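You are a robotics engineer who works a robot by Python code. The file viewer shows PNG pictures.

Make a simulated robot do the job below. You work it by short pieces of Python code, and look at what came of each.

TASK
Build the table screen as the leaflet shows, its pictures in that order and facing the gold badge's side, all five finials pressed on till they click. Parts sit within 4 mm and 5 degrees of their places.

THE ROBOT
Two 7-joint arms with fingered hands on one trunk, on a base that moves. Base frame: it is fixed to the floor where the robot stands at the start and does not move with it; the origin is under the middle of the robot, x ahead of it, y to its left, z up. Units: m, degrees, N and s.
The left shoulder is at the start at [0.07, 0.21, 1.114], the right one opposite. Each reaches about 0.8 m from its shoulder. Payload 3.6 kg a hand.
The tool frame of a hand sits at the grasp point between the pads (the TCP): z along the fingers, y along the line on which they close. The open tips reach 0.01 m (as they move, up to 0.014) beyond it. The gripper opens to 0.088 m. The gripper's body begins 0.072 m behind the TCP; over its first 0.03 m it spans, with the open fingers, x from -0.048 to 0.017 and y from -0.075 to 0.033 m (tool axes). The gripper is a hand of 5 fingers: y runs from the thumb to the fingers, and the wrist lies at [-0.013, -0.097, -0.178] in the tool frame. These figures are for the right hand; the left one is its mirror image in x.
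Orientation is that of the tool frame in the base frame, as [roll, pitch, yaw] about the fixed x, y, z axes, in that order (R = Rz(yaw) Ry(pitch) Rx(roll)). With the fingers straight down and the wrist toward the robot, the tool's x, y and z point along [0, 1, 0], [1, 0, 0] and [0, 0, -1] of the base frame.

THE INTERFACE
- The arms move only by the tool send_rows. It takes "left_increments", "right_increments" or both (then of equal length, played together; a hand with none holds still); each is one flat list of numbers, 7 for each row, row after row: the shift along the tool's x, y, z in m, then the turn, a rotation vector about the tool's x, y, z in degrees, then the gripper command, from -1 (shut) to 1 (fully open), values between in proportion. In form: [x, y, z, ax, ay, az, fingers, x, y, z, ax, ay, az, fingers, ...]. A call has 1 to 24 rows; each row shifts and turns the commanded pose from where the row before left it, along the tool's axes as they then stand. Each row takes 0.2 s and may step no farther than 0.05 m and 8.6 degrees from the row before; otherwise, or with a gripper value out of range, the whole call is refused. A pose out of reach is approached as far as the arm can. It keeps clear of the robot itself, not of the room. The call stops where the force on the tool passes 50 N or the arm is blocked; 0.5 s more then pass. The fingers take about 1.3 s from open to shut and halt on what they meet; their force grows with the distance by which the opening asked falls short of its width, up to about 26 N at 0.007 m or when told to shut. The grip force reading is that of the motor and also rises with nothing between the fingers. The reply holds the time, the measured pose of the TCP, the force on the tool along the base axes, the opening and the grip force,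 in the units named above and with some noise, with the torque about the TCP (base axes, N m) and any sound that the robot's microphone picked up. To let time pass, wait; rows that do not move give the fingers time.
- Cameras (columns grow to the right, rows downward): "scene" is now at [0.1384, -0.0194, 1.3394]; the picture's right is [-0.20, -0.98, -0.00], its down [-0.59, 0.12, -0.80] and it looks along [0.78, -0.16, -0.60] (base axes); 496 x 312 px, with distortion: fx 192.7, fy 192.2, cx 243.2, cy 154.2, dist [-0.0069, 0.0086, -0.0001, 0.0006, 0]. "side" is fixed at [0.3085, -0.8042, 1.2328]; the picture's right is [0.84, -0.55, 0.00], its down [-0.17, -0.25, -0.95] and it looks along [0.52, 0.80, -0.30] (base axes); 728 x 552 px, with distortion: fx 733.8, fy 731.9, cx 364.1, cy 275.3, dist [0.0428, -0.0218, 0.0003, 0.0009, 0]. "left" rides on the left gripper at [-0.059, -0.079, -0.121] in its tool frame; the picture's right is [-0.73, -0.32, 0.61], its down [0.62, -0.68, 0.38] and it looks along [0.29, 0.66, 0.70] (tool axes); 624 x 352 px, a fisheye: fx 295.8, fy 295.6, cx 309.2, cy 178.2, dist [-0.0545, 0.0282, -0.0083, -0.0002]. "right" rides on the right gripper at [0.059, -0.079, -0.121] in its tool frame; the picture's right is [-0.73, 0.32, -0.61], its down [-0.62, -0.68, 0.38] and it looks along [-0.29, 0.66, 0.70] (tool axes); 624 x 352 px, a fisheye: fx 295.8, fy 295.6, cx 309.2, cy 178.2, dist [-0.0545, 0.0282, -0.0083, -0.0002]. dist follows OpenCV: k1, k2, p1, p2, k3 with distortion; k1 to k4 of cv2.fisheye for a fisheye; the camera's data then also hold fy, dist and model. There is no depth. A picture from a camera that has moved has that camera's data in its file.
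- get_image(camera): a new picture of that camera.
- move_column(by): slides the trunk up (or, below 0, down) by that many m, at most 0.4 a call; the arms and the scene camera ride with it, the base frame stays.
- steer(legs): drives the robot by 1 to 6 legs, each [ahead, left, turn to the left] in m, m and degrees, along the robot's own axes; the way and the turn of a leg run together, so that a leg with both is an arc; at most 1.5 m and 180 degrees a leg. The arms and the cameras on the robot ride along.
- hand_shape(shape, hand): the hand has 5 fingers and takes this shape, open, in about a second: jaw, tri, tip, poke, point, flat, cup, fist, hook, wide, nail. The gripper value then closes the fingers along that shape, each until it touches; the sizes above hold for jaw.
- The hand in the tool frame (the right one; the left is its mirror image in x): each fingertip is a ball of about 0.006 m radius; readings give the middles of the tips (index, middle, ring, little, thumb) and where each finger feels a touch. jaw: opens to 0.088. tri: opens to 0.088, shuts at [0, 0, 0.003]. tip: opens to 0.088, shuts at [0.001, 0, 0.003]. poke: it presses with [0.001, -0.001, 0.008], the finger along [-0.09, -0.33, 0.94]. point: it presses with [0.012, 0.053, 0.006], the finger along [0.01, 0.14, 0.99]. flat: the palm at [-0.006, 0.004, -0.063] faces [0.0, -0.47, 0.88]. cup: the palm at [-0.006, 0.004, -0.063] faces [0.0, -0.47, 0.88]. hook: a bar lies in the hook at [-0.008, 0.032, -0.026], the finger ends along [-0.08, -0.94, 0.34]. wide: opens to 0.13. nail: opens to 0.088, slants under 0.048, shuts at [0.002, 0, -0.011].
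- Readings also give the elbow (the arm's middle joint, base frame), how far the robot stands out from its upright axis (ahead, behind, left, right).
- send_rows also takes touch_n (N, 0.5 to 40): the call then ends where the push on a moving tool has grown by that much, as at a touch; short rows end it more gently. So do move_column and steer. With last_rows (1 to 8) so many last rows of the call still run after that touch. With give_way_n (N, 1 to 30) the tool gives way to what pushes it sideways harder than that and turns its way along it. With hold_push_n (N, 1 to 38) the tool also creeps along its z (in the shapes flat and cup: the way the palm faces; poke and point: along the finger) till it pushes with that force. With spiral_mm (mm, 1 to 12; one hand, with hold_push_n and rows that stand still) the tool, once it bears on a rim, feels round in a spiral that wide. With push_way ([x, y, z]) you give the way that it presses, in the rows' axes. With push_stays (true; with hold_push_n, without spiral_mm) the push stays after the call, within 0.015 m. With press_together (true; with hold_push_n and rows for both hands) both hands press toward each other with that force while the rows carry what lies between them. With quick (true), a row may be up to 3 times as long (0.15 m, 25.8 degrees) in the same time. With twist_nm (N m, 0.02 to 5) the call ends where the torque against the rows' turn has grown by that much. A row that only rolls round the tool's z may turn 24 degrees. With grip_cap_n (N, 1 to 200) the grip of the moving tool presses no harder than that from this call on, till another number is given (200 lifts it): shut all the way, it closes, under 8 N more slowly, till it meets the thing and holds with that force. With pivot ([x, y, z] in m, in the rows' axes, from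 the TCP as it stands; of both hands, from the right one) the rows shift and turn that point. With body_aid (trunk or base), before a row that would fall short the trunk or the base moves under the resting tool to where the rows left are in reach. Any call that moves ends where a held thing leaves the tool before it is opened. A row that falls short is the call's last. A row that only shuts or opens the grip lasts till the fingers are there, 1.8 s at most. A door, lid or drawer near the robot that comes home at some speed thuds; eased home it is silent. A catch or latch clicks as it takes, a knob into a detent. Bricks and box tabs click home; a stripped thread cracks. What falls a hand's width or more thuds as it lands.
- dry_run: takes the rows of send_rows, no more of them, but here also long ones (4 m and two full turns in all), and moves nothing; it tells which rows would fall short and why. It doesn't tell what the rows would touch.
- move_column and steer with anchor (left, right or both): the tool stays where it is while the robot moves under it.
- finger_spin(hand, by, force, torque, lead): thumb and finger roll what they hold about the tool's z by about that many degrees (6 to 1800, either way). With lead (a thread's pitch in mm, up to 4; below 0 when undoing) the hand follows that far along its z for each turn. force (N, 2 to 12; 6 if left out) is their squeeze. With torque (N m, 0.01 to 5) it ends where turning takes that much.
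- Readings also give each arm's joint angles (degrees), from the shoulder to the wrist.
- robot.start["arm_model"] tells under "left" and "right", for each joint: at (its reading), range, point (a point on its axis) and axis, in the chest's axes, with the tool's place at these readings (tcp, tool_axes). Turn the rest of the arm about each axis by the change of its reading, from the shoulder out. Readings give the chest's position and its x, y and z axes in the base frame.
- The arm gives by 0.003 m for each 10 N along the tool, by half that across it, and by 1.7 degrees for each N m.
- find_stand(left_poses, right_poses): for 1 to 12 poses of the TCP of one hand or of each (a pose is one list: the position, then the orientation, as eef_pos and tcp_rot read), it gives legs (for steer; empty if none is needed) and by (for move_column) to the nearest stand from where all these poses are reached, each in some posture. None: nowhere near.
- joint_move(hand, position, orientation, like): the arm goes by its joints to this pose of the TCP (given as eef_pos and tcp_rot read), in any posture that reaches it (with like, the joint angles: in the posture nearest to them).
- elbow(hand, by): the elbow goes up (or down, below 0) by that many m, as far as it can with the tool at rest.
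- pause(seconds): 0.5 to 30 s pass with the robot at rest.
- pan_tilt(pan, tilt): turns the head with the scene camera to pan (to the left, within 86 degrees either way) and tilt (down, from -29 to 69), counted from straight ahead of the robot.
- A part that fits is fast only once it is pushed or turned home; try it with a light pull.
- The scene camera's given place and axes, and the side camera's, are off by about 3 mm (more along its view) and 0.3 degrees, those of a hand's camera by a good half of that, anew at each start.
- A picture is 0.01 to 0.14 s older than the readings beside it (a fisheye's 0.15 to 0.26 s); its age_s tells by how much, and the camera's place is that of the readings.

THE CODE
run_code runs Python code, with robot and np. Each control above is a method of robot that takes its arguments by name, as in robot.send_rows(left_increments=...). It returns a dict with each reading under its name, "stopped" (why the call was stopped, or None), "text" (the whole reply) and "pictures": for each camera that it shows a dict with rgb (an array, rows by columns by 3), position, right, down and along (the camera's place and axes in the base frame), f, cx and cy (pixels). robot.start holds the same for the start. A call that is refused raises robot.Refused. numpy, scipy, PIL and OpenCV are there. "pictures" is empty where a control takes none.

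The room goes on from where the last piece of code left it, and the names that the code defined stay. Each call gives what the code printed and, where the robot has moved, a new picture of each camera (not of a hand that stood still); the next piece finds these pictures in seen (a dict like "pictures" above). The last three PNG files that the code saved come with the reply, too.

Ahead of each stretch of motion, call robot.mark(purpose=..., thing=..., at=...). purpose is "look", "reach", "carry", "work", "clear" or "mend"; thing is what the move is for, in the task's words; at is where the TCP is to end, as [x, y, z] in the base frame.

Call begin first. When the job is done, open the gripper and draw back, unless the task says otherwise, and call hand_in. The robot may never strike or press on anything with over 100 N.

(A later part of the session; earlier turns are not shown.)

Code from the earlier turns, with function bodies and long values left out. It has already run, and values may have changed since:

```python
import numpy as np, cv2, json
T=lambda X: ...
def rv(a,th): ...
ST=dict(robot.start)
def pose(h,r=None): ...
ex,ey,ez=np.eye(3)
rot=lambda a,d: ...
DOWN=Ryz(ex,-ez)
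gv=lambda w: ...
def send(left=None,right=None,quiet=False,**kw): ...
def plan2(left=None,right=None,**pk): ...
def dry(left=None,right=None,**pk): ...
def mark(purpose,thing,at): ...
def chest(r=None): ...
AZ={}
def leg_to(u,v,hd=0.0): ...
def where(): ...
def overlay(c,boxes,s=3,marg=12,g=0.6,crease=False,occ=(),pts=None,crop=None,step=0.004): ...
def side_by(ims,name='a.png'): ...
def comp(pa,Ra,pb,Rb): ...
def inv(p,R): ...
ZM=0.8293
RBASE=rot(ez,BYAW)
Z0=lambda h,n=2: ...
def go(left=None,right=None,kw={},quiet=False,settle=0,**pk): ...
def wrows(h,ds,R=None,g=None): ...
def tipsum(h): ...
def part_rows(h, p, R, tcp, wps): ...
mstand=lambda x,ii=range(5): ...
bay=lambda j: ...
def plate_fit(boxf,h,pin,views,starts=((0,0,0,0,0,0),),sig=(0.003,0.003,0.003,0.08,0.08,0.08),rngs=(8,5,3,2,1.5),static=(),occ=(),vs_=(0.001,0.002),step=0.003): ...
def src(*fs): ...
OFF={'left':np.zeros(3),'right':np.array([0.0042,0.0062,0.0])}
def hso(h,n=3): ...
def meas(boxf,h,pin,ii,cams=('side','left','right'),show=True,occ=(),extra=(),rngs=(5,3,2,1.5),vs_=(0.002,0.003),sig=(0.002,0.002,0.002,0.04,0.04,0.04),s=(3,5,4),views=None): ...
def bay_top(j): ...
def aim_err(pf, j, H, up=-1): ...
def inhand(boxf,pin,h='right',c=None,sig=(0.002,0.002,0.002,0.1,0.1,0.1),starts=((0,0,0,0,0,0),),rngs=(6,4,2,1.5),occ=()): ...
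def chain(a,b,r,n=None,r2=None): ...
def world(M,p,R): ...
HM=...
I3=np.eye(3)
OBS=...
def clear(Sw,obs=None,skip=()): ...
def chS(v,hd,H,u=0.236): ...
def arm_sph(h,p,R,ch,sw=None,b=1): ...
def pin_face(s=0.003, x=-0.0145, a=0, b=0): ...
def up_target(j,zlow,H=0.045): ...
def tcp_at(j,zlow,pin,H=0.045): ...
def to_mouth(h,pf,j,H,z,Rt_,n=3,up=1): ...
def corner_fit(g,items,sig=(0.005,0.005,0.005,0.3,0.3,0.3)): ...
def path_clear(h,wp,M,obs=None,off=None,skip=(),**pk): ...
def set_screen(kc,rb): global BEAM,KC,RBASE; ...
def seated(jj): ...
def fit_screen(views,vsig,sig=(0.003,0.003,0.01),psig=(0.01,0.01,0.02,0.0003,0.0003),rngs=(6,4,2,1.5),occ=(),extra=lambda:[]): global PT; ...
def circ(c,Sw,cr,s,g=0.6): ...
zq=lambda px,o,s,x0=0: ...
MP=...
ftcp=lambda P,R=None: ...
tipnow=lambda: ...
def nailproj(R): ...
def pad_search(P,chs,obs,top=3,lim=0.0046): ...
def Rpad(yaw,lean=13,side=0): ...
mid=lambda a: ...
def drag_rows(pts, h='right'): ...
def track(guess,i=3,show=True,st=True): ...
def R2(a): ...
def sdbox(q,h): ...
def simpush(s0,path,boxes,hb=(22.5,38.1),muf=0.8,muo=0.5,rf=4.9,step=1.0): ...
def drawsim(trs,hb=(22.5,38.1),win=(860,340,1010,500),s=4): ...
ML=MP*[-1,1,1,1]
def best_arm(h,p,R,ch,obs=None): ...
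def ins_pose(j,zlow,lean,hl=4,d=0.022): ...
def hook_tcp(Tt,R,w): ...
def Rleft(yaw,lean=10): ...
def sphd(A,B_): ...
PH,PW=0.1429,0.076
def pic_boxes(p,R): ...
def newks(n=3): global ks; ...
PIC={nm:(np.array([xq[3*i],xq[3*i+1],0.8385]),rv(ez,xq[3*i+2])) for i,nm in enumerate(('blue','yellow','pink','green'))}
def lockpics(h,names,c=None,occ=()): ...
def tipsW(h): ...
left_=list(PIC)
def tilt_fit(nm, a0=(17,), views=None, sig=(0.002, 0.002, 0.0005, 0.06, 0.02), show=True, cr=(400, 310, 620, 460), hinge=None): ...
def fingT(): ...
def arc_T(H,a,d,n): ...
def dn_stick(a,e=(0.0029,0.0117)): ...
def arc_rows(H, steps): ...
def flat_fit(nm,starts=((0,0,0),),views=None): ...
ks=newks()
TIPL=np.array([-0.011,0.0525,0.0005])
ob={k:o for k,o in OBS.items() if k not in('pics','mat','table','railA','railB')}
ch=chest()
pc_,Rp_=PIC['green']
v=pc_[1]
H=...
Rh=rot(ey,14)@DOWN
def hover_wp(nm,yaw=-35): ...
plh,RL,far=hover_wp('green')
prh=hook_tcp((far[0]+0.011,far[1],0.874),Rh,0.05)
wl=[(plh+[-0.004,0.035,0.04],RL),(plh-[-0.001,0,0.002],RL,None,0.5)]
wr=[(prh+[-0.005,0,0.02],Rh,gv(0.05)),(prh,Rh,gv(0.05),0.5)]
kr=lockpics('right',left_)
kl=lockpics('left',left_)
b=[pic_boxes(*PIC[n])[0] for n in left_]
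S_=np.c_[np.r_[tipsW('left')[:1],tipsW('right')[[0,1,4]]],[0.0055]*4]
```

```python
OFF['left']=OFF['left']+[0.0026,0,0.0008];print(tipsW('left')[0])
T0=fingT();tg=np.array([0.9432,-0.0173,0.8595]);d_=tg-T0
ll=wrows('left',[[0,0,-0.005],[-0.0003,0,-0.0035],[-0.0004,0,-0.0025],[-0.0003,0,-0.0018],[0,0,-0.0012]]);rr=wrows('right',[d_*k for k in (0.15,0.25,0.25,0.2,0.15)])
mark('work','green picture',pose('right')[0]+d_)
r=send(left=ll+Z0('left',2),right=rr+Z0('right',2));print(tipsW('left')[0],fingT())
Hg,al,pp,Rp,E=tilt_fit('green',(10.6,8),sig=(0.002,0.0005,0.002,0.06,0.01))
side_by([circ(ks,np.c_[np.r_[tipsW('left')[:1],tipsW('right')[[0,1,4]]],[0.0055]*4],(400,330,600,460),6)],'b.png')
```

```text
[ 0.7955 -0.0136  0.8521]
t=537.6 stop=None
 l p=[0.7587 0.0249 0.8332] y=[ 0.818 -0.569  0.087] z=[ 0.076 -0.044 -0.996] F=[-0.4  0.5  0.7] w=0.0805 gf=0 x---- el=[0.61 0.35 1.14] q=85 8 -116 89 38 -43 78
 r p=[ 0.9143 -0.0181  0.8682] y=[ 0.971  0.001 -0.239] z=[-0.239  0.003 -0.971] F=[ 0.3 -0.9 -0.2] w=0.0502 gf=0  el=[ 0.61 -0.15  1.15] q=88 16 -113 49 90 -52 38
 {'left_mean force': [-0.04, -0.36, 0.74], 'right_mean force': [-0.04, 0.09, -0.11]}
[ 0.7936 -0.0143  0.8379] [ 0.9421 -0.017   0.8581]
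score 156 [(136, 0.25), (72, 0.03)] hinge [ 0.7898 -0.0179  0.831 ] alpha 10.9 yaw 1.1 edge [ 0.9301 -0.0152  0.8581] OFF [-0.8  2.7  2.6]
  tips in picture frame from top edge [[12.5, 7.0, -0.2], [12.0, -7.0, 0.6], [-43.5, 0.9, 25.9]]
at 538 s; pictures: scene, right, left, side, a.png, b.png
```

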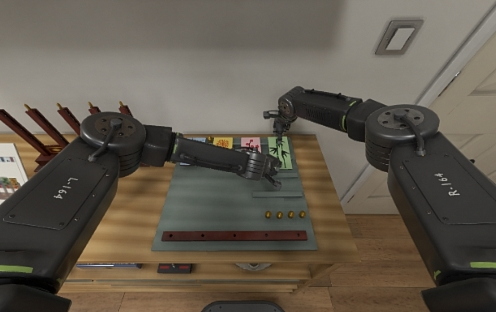

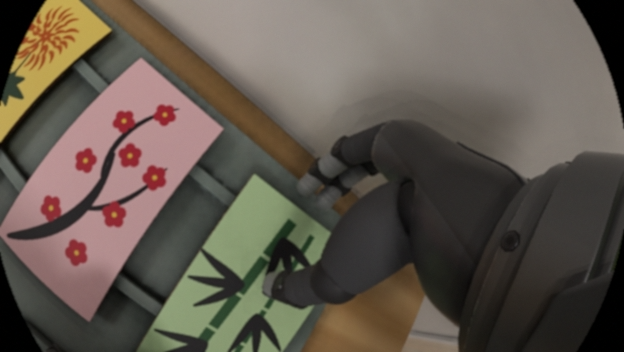

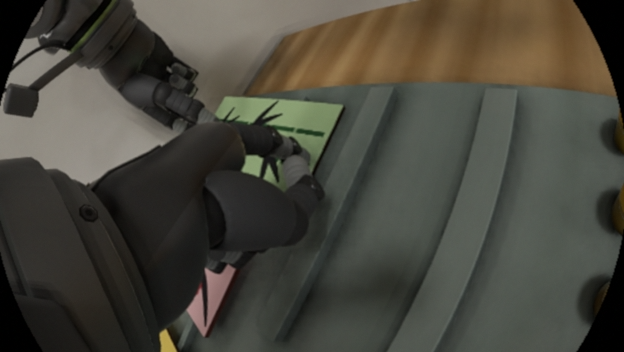

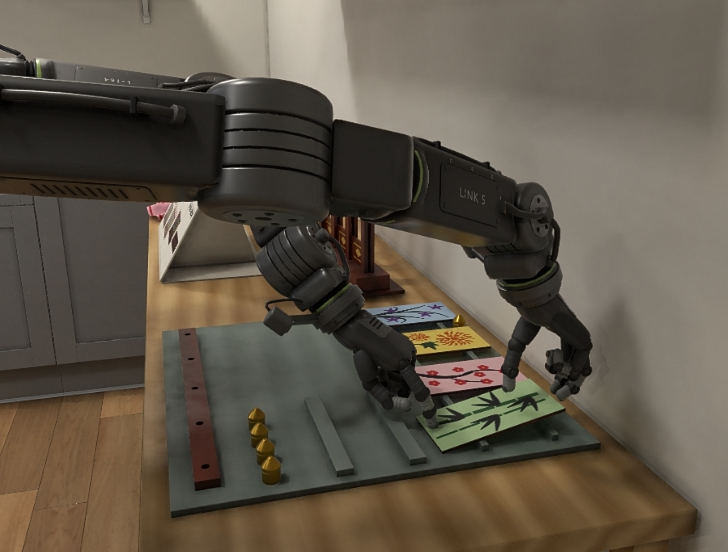

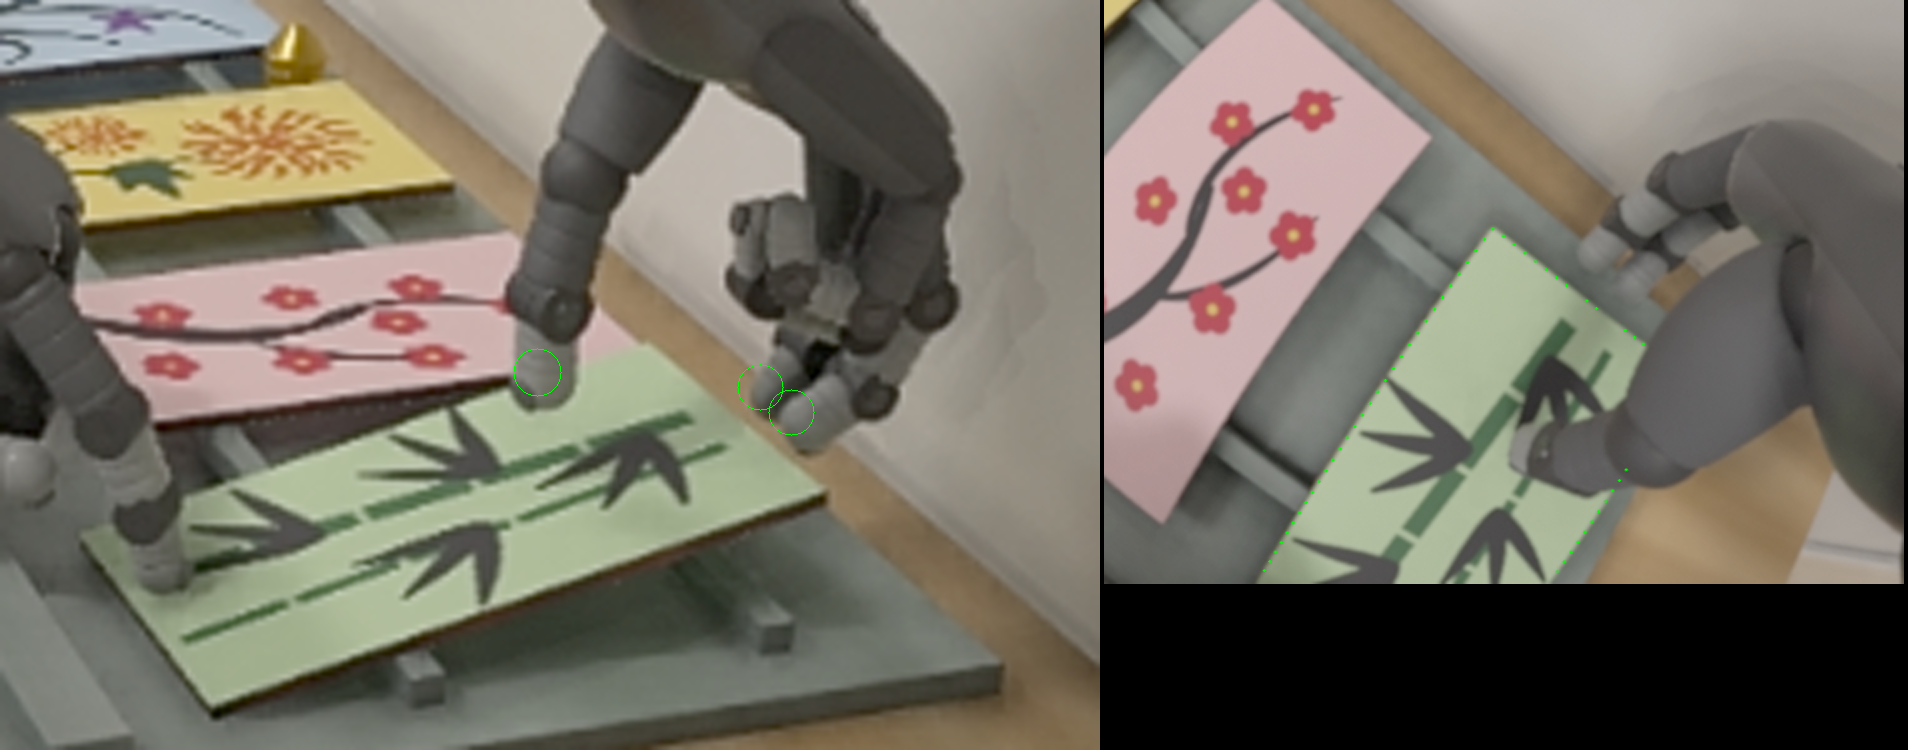

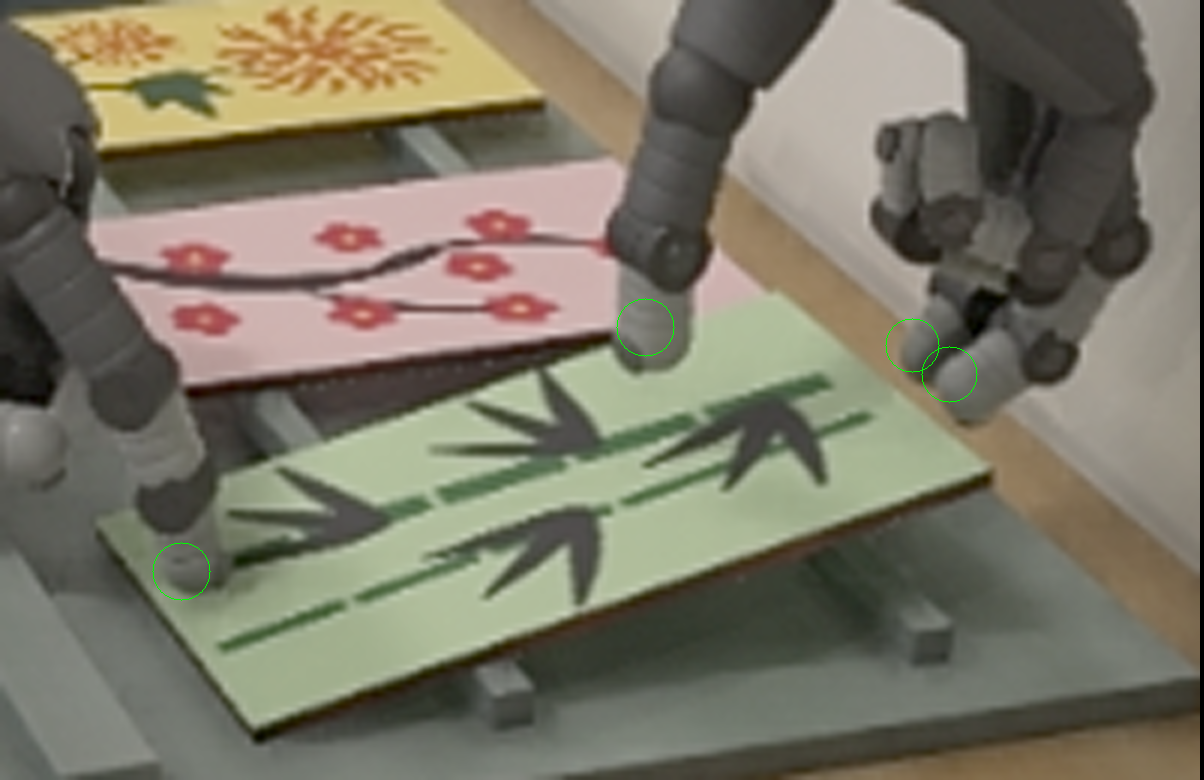

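```python
OFF['right']=np.array([-0.0008,0.0007,0.0006]);E=np.array([0.9301,-0.0172,0.8561]);Hh=np.array([0.7898,-0.0185,ZM])
T0=fingT();print(T0-E)
pts=[E+[0.009,0,-0.006],E+[0.002,0,-0.0095],E+[-0.0045,0,-0.011]]
mark('work','green picture',arc_T(Hh,60,0.016,0.006))
r=send(right=wrows('right',np.diff([T0]+pts,axis=0)),quiet=True);print(fingT()-E)
AS=(12,14,17,21,26,32,39,46,53,60);ee=(0.0045,0.011)
LP=np.array([(2.8,8.5),(1.5,8.3),(0,8.1),(-1.8,7.9),(-3.4,7.4),(-4.8,6.6),(-6,6.0),(-6.8,5.8),(-7.3,5.8),(-7.5,5.8)])/1000
st_=[(a,*dn_stick(a,ee),14,0.05) for a in AS[:7]]+[(46,0.0125,0.0056,12,0.05),(53,0.0145,0.0056,10,0.046),(60,0.0165,0.0056,7.5,0.042)]
rr=arc_rows(Hh,st_)
ll=wrows('left',np.diff([[0.0036,0,0.0086]]+[[a,0,b] for a,b in LP],axis=0))
r=send(left=ll+Z0('left',2),right=rr+[[0,0,0,0,0,0,rr[-1][6]]]*2);print(tipsW('left')[0],fingT())
side_by([circ(newks(),np.c_[np.r_[tipsW('left')[:1],tipsW('right')[[0,1,4]]],[0.0055]*4],(380,260,600,460),4.5)],'b.png')
```

```text
[0.012  0.0002 0.0026]
[-0.0035 -0.002  -0.0097]
t=541.5 stop=None
 l p=[0.7491 0.0258 0.8291] y=[ 0.817 -0.57   0.082] z=[ 0.068 -0.045 -0.997] F=[ 0.8 -0.3  0.2] w=0.0805 gf=0  el=[0.61 0.35 1.13] q=85 9 -116 91 36 -44 79
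 r p=[ 0.8326 -0.0169  0.9425] y=[ 0.991 -0.004 -0.132] z=[-0.132 -0.001 -0.991] F=[0.7 0.4 0.1] w=0.0413 gf=0  el=[ 0.57 -0.23  1.24] q=106 32 -120 92 74 -54 68
 {'left_mean force': [-0.09, 0.0, 0.43], 'right_mean force': [-0.14, -0.04, -0.09]}
[ 0.7825 -0.0132  0.8348] [ 0.858  -0.017   0.9365]
at 541 s; pictures: scene, right, left, side, b.png
```

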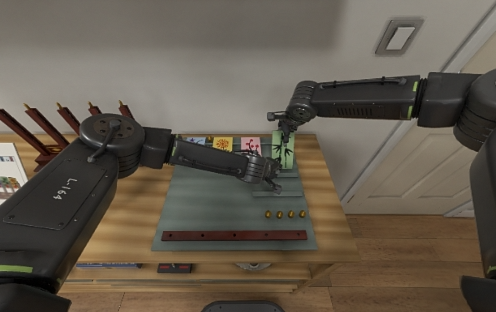

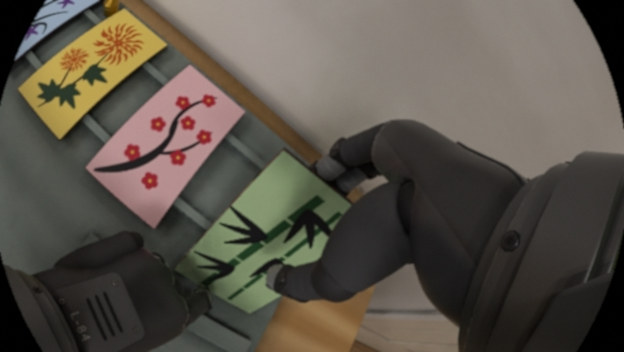

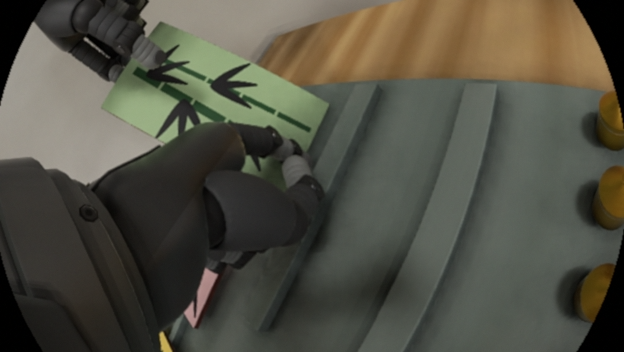

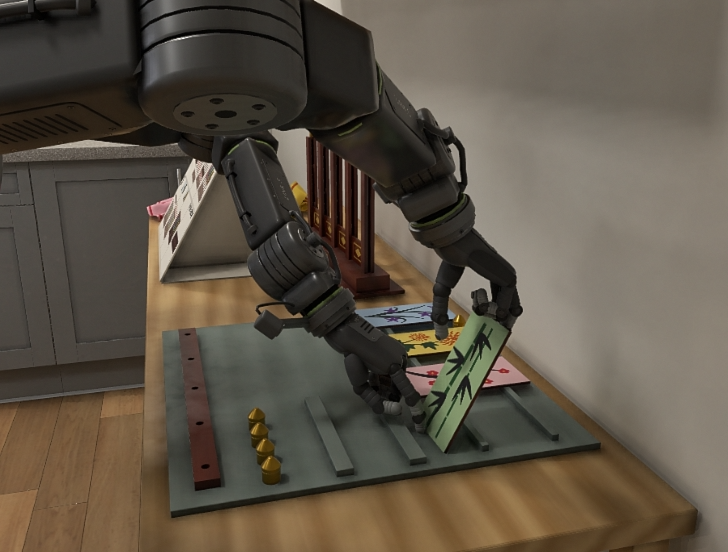

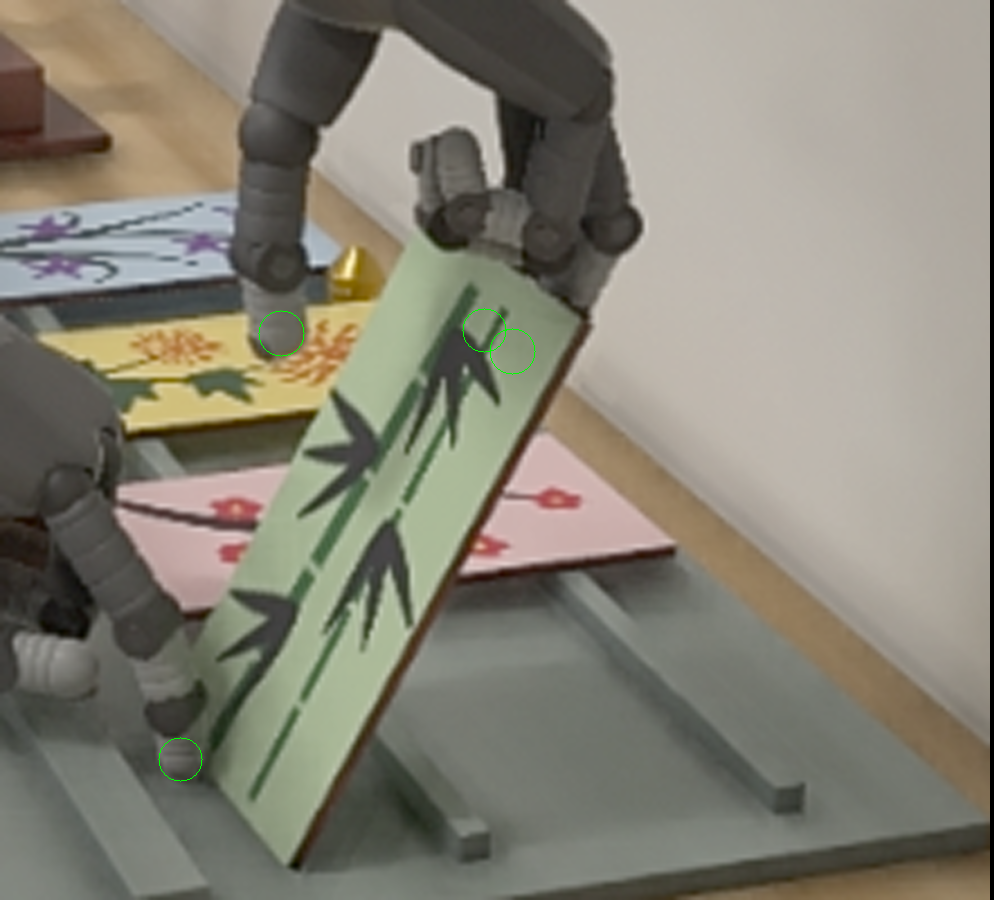

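```python
Hg,al,pp,Rp,E=tilt_fit('green',(60,62,58),sig=(0.004,0.001,0.0002,0.06,0.02),hinge=Hh+[0.002,0,0],cr=(400,260,600,460))
print(pp,Rp)
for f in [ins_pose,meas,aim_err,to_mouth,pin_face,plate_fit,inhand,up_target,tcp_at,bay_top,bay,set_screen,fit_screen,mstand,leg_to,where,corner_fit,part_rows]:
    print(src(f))
```

```text
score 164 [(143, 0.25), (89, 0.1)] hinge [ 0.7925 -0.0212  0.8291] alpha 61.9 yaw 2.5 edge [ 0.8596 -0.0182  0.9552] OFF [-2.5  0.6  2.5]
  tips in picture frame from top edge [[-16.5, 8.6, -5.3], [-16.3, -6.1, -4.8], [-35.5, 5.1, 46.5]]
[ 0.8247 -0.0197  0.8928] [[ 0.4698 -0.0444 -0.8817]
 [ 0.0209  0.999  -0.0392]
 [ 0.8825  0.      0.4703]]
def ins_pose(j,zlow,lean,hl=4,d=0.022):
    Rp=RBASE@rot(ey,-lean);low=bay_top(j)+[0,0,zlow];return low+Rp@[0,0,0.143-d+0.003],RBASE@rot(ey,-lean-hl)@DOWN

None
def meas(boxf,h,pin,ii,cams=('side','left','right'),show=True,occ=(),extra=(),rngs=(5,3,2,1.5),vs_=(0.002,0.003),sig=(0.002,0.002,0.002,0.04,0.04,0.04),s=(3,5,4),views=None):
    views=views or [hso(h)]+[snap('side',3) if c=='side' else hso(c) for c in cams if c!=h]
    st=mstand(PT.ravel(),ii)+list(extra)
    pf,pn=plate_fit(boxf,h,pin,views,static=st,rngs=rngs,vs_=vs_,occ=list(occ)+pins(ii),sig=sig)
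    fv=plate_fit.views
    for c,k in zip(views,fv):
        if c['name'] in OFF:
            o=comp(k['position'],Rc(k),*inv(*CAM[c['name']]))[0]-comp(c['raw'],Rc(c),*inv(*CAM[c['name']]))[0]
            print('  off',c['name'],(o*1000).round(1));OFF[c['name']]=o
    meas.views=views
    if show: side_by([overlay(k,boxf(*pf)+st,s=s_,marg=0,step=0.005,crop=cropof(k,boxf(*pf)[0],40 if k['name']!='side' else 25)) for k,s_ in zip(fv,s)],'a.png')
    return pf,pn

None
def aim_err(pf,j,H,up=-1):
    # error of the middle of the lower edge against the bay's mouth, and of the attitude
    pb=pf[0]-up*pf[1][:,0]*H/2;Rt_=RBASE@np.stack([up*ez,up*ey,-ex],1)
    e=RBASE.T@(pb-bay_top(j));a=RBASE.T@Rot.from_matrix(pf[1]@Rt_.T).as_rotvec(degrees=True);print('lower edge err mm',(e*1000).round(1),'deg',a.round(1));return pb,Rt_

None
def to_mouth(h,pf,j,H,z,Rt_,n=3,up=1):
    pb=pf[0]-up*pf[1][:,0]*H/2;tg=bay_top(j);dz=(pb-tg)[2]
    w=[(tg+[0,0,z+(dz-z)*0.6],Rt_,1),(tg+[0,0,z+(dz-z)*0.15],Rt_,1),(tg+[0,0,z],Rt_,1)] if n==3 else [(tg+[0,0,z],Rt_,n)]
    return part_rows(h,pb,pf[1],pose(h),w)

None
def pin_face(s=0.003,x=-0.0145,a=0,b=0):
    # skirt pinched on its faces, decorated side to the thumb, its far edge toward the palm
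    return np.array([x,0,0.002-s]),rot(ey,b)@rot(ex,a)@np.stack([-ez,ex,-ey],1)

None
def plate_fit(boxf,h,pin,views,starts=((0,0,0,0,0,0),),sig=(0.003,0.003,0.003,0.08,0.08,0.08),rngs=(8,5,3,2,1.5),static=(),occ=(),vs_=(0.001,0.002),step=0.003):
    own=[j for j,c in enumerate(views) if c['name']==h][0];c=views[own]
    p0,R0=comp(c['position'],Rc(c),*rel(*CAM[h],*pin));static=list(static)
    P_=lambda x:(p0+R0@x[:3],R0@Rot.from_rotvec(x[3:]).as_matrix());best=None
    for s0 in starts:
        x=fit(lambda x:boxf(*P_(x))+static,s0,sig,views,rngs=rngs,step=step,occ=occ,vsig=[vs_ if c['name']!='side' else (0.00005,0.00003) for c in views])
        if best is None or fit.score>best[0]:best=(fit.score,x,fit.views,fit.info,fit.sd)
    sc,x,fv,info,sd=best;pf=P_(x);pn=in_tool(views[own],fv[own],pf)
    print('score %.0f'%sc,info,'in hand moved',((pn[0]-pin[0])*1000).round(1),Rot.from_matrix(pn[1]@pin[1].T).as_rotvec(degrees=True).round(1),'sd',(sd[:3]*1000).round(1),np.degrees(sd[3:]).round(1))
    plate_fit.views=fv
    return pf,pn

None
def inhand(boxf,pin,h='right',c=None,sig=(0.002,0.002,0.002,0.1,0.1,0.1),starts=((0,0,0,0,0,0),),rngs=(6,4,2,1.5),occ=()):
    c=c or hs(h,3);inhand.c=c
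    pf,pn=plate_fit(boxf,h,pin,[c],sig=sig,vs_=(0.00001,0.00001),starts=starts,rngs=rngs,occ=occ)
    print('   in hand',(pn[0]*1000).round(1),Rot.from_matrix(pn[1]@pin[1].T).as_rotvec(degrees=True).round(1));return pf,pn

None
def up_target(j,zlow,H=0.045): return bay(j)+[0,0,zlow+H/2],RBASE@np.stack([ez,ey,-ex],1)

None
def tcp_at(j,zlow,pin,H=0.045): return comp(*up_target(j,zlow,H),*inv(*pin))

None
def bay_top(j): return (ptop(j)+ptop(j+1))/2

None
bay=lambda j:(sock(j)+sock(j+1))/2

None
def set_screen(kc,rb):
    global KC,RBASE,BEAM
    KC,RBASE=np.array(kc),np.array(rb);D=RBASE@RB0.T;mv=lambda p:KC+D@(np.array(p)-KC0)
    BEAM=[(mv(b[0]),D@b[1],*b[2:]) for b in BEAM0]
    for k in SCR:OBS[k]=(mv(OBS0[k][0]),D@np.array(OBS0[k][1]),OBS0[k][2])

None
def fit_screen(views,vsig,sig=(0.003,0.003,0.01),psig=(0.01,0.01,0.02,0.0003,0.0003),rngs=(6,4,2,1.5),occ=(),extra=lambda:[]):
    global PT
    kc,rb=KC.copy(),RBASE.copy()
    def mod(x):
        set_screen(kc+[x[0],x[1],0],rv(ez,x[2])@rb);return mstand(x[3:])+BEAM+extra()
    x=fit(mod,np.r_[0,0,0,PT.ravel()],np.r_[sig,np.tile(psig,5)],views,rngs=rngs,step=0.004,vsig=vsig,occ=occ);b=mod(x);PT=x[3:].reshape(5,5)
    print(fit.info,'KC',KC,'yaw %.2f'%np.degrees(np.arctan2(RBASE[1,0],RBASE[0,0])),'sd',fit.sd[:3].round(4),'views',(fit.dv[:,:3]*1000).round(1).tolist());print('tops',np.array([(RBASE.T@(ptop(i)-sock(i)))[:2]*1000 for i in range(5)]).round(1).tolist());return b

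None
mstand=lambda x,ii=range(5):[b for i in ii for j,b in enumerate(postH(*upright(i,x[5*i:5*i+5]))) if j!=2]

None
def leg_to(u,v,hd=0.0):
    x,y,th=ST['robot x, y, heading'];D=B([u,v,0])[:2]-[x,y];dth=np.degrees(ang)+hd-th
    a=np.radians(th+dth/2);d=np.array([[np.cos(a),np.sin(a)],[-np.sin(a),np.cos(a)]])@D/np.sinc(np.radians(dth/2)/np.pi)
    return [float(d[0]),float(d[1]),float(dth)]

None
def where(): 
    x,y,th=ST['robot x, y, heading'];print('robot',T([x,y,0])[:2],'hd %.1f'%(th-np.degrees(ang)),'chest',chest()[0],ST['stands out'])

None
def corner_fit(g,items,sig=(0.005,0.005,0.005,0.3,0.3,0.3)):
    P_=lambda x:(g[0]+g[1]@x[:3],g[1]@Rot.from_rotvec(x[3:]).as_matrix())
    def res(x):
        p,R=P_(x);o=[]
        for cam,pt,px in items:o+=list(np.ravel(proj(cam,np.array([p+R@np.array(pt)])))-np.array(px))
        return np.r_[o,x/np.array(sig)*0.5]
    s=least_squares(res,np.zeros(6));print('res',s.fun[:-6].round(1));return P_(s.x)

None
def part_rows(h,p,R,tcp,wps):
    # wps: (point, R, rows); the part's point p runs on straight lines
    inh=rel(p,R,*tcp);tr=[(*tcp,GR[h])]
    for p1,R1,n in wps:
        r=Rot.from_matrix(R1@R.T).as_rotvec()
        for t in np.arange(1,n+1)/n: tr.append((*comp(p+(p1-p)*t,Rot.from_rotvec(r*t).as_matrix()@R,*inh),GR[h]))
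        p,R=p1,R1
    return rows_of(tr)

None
at 541 s; pictures: a.png
```

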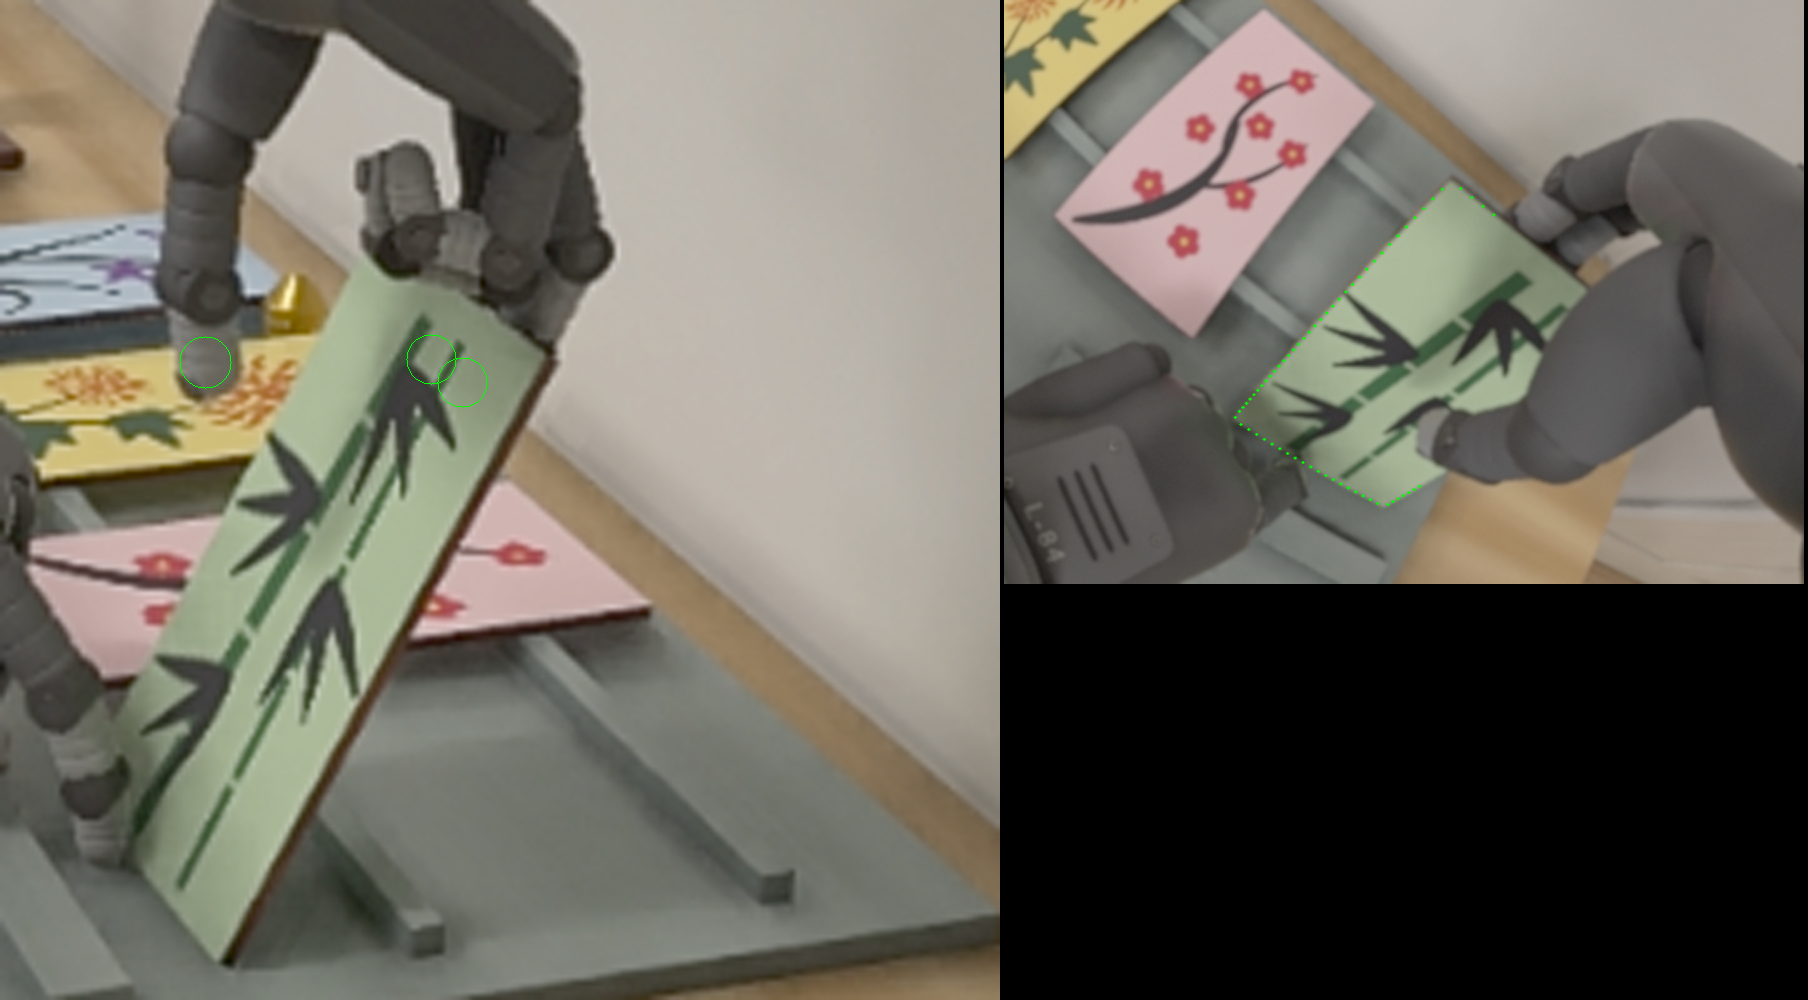

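```python
Hh=np.array([Hg[0],Hg[1]+0.0004,ZM])
rr=arc_rows(Hh,[(68,.018,.0056,5,.036),(74,.0195,.0056,2.5,.029),(79,.02,.0056,0.5,.024),(81.5,.02,.0056,0,.020)])
mark('reach','green picture',arc_T(Hh,85,0.023,0.0))
r=send(right=rr+[[0,0,0,0,0,0,-1]]*1,grip_cap_n=12);tipsum('right')
def pic_pin(d=0.020,hl=4.6): 
    R=rot(ex,hl)@np.stack([-ez,ex,-ey],1);return np.array([0,0,0.003])-R[:,0]*(PH/2-d),R
pin=pic_pin();print(comp(*pose('right'),*pin))
pf,pn=plate_fit(pic_boxes,'right',pin,[hso('right'),newks()],sig=(0.002,0.002,0.002,0.03,0.06,0.03),rngs=(6,4,2,1.5),vs_=(0.002,0.002));print(pf,pn)
side_by([overlay(k,pic_boxes(*pf),s=3,marg=30) for k in plate_fit.views],'a.png')
```

```text
t=544.3 stop=None
 r p=[ 0.8023 -0.0208  0.9511] y=[ 1.     0.002 -0.003] z=[-0.003 -0.002 -1.   ] F=[-0.2  0.3 -0.4] w=0.0007 gf=12 xx--x el=[ 0.55 -0.26  1.24] q=109 38 -123 106 58 -55 83
544.3 idx [7.1 6.5 3.2] mid [-7.7  5.6  2.7] th [-0.5 -7.   1.3] w 0.7 gf 11.8
(array([ 0.798 , -0.0209,  0.8968]), array([[ 0.0837, -0.0017, -0.9965],
       [ 0.0019,  1.    , -0.0016],
       [ 0.9965, -0.0017,  0.0837]]))
score 161 [(106, 0.22), (143, 0.17)] in hand moved [-1.5  3.3  1. ] [-1.7 -0.1  2. ] sd [0.5 1.1 0.5] [0.1 0.1 0.1]
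(array([ 0.7973, -0.0184,  0.9018]), array([[ 0.053 ,  0.033 , -0.998 ],
       [ 0.0006,  0.9995,  0.0331],
       [ 0.9986, -0.0024,  0.0529]])) (array([-0.0015, -0.0008,  0.0553]), array([[-0.0011,  0.9994,  0.0344],
       [ 0.0505,  0.0345, -0.9981],
       [-0.9987,  0.0006, -0.0505]]))
at 544 s; pictures: scene, right, left, side, a.png
```

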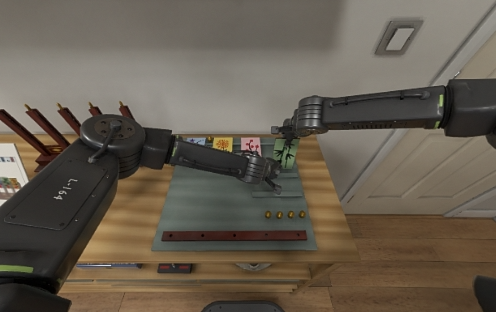

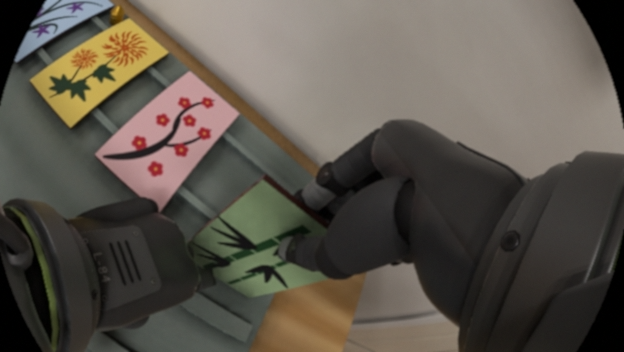

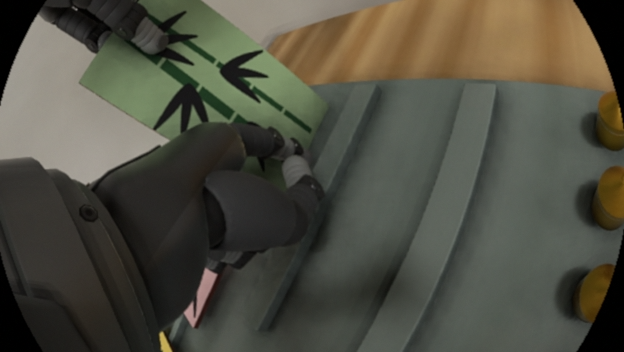

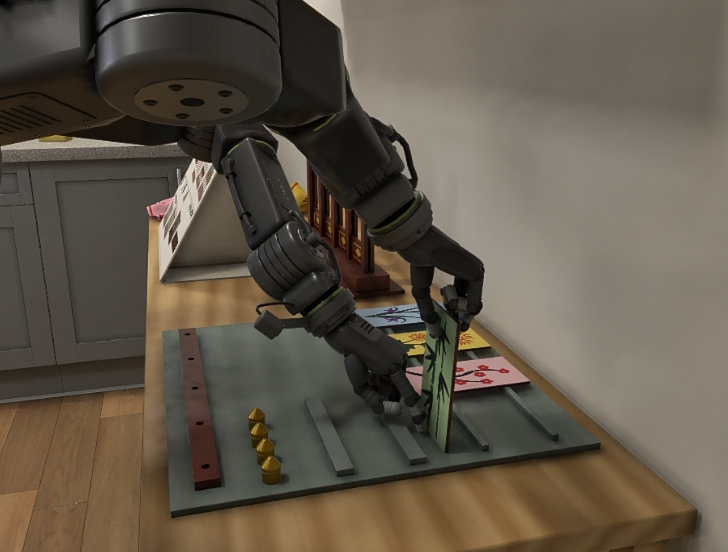

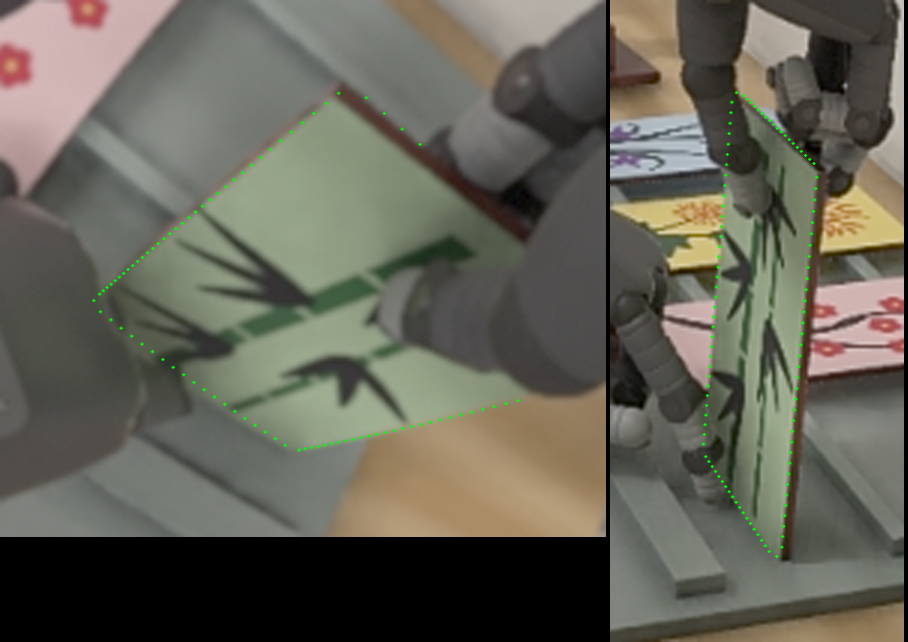

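```python
def pic_face(p,R): return [(p+R@[0,0,0.0015],R,np.array([PH,PW,0.0001])/2,lambda ax,si,sj,vi,vj:bool(vi!=vj))]
pf,pn=plate_fit(pic_face,'right',pin,[hso('right'),ks],sig=(0.002,0.002,0.002,0.03,0.06,0.03),rngs=(6,4,2,1.5),vs_=(0.002,0.002));print(pf[0],pn)
side_by([overlay(k,pic_face(*pf),s=3,marg=30) for k in plate_fit.views],'a.png')
pin=pn
def pic_at(j,dlow,lean):
    Rp=RBASE@rot(ey,-lean)@np.stack([ez,ey,-ex],1);return bay_top(j)+RBASE@np.array(dlow,float)+Rp[:,0]*PH/2,Rp
def tcp_pic(j,dlow,lean,pin): return comp(*pic_at(j,dlow,lean),*inv(*pin))
def raygap(S,a,b):
    d=(b-a)/np.linalg.norm(b-a);t=np.clip((S[:,:3]-a)@d,0,np.linalg.norm(b-a));return (np.linalg.norm(S[:,:3]-a-t[:,None]*d,axis=1)-S[:,3]).min()
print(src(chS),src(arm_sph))
for vs in (0.52,0.58,0.64,0.70):
    ch=chS(vs,0,1.176,0.236);o=[]
    for dl,ln in (((-0.05,0,0.012),8),((0,0,0.008),8),((0,0,-0.04),3),((0,0,-0.07),0),((0,0,-0.125),0)):
        p,R=tcp_pic(2,dl,ln,pin);c_=clear(world(HM['tri'],p,R));a=arm_sph('right',p,R,ch)
        o.append(best_arm('right',p,R,ch)+' h%.0f%s ray%.0f'%(c_[0]*1000,c_[1],raygap(a[0],ks['position'],bay_top(2))*1000))
    print(vs,o)
print(tcp_pic(2,(-0.05,0,0.012),8,pin))
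```

```text
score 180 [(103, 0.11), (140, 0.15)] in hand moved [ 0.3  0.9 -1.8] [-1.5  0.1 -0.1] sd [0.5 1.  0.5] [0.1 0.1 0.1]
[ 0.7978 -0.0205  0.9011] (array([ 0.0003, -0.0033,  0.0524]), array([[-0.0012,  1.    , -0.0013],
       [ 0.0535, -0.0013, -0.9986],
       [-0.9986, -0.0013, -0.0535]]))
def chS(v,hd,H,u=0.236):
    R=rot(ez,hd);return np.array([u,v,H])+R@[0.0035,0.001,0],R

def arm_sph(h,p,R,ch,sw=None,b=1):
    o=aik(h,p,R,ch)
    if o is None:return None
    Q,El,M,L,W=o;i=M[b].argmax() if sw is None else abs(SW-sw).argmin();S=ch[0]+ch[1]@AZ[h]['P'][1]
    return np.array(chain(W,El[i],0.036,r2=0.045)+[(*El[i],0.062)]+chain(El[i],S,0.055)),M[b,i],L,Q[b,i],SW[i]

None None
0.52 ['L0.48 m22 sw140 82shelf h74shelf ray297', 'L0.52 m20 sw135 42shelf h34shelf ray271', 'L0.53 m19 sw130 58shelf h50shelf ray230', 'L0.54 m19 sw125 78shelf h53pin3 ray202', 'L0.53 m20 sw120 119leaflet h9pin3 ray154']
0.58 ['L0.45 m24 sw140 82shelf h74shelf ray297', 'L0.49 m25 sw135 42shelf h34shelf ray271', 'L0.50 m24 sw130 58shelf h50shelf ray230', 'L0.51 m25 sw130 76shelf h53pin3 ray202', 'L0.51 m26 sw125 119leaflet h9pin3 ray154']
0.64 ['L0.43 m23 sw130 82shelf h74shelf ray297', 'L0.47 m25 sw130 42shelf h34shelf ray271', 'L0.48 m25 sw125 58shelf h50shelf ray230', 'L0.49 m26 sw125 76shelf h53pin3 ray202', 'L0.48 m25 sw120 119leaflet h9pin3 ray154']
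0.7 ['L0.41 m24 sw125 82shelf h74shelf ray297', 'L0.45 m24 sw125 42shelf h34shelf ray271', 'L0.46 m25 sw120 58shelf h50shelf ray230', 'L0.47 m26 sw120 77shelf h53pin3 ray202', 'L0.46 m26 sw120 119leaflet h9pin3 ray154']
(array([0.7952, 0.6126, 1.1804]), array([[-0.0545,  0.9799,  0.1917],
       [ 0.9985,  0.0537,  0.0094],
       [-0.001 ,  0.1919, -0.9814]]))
at 544 s; pictures: a.png
```

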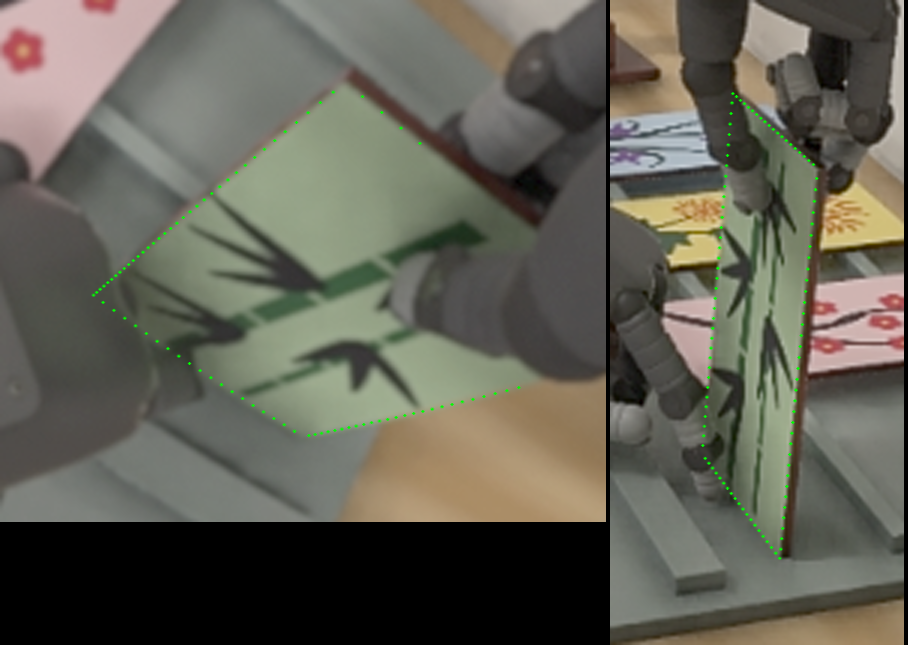

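```python
def lift_wp(j,vs,pin,dl=(-0.05,0,0.012)):
    vb=chest()[0][1]-0.001;p0,R0=pose('right');pl,Rl=pose('left');p1,R1=tcp_pic(j,dl,8,pin);p1=p1-[0,vs-vb,0]
    wr=[(p0+[0,0,0.004],R0,None,0.3),(p0+[0,0,0.05],R0,None,0.7),(np.array([p1[0]-0.005,0.6*p0[1]+0.4*p1[1],1.12]),rot(ey,-6)@DOWN),(p1,R1,None,0.6)]
    wl=[(pl+[-0.006,0.004,0.012],Rl,None,0.6),(pl+[-0.02,0.05,0.075],Rl),(np.array([0.76,vb+0.16,1.07]),Rleft(-15,3)),(np.array([0.79,vb+0.31,1.15]),DOWN)]
    return wl,wr
wl,wr=lift_wp(2,0.58,pin)
def pair_clear(wl,wr,pin=None,**pk):
    tr=plan2(wl,wr,**pk);o=[];ch=chest()
    for (pl,Rl,_),(pr,Rr,_) in zip(tr['left'],tr['right']):
        SL=np.r_[world(ML,pl,Rl),arm_sph('left',pl,Rl,ch)[0]];SR=np.r_[world(HM['tri'],pr,Rr),arm_sph('right',pr,Rr,ch)[0]]
        c_=clear(SL,skip=('pics',));s='%d/%.0f%s'%(sphd(SL,SR)[0],c_[0]*1000,c_[1])
        if pin is not None:
            q=comp(pr,Rr,*pin);s+='/p%.0f'%(clear(SL,{'p':(q[0],q[1],np.array([PH,PW,0.003])/2)})[0]*1000)
        o.append(s)
    print(len(o)-1,' '.join(o))
pair_clear(wl,wr,pin);dry(left=wl,right=wr)
```

```text
14 51/12mat/p8 51/18mat/p11 60/46mat/p20 77/81mat/p33 87/110mat/p44 93/137mat/p58 99/157leaflet/p72 105/166leaflet/p89 99/168shelf/p107 93/144shelf/p124 94/122shelf/p144 101/100shelf/p166 111/79shelf/p179 125/60shelf/p189 131/55shelf/p193
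14 rows: every row is in reach
left fingertips at the last pose, as now bent (base frame): [[0.93, 0.15, 1.15], [0.88, 0.187, 1.198], [0.882, 0.2, 1.202], [0.885, 0.209, 1.206], [0.903, 0.155, 1.173]]
right fingertips at the last pose, as now bent (base frame): [[0.813, -0.085, 1.178], [0.808, -0.099, 1.177], [0.785, -0.107, 1.225], [0.781, -0.115, 1.23], [0.799, -0.089, 1.176]]
at 544 s; pictures: scene, side
```

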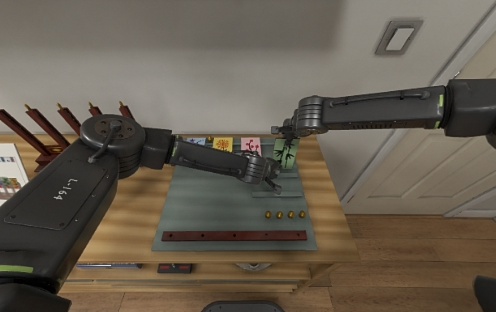

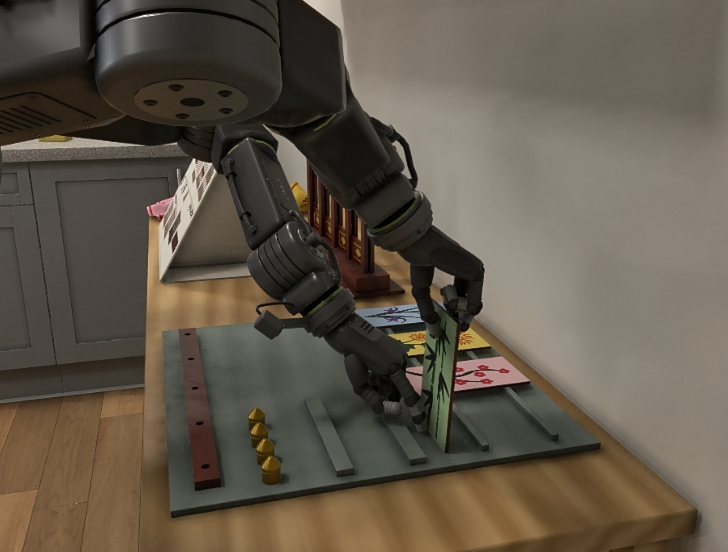

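```python
mark('carry','green picture',tcp_pic(2,(0,0,-0.12),0,pin)[0])
r=go(left=wl,right=wr,settle=2);tipsum('right');left_.remove('green')
pf,pn=plate_fit(pic_face,'right',pin,[hso('right'),newks()],sig=(0.002,0.002,0.002,0.03,0.06,0.03),rngs=(6,4,2,1.5),vs_=(0.003,0.002));print(pf[0],pn)
side_by([overlay(k,pic_face(*pf),s=3,marg=30) for k in plate_fit.views],'a.png')
def drive_clear(vs,n=10):
    vb=chest()[0][1];S=[]
    for h,M in (('left',ML),('right',HM['tri'])):
        p,R=pose(h);El=T(ST[h+'_elbow']);ch=chest();W=p+R@[(0.013 if h=='left' else -0.013),-0.097,-0.178];S0=ch[0]+ch[1]@AZ[h]['P'][1]
        S+=[world(M,p,R),np.array(chain(W,El,0.036,r2=0.045)+[(*El,0.062)]+chain(El,S0,0.055))]
    S=np.vstack(S);print('drive',min((clear(S+[0,d_,0,0])[:2] for d_ in np.linspace(0,vs-vb,n)),key=lambda c:c[0]))
print([k for k in ST if 'elbow' in k]);drive_clear(0.58,20)
```

```text
t=548.7 stop=None
 l p=[0.7884 0.4314 1.1519] y=[ 1.    -0.003  0.002] z=[ 0.002 -0.005 -1.   ] F=[-0.1  0.8  0.4] w=0.0001 gf=0  el=[0.44 0.59 1.27] q=128 62 -111 100 87 -70 39
 r p=[0.7944 0.156  1.1794] y=[0.98  0.051 0.191] z=[ 0.19   0.012 -0.982] F=[-0.   1.1  0.7] w=0.0009 gf=12 xx--x el=[ 0.55 -0.13  1.35] q=127 14 -106 94 78 -70 81
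 {'left_mean force': [0.17, 0.05, -0.16], 'right_mean force': [0.17, 0.04, -0.35]}
548.7 idx [7.1 5.  2.9] mid [-7.   4.5  3.8] th [-0.5 -7.   1.3] w 0.9 gf 11.6
score 194 [(112, 0.14), (145, 0.14)] in hand moved [ 3.3 -1.  -3.5] [1.  2.  2.5] sd [0.3 1.2 0.5] [0.1 0.1 0.1]
[0.7992 0.1563 1.1314] (array([ 0.0036, -0.0043,  0.049 ]), array([[-0.038 ,  0.9985,  0.0397],
       [ 0.0696,  0.0422, -0.9967],
       [-0.9968, -0.0352, -0.0712]]))
['left_elbow', 'right_elbow']
drive (np.float64(0.055952348137084246), 'shelf')
at 549 s; pictures: scene, right, left, side, a.png
```

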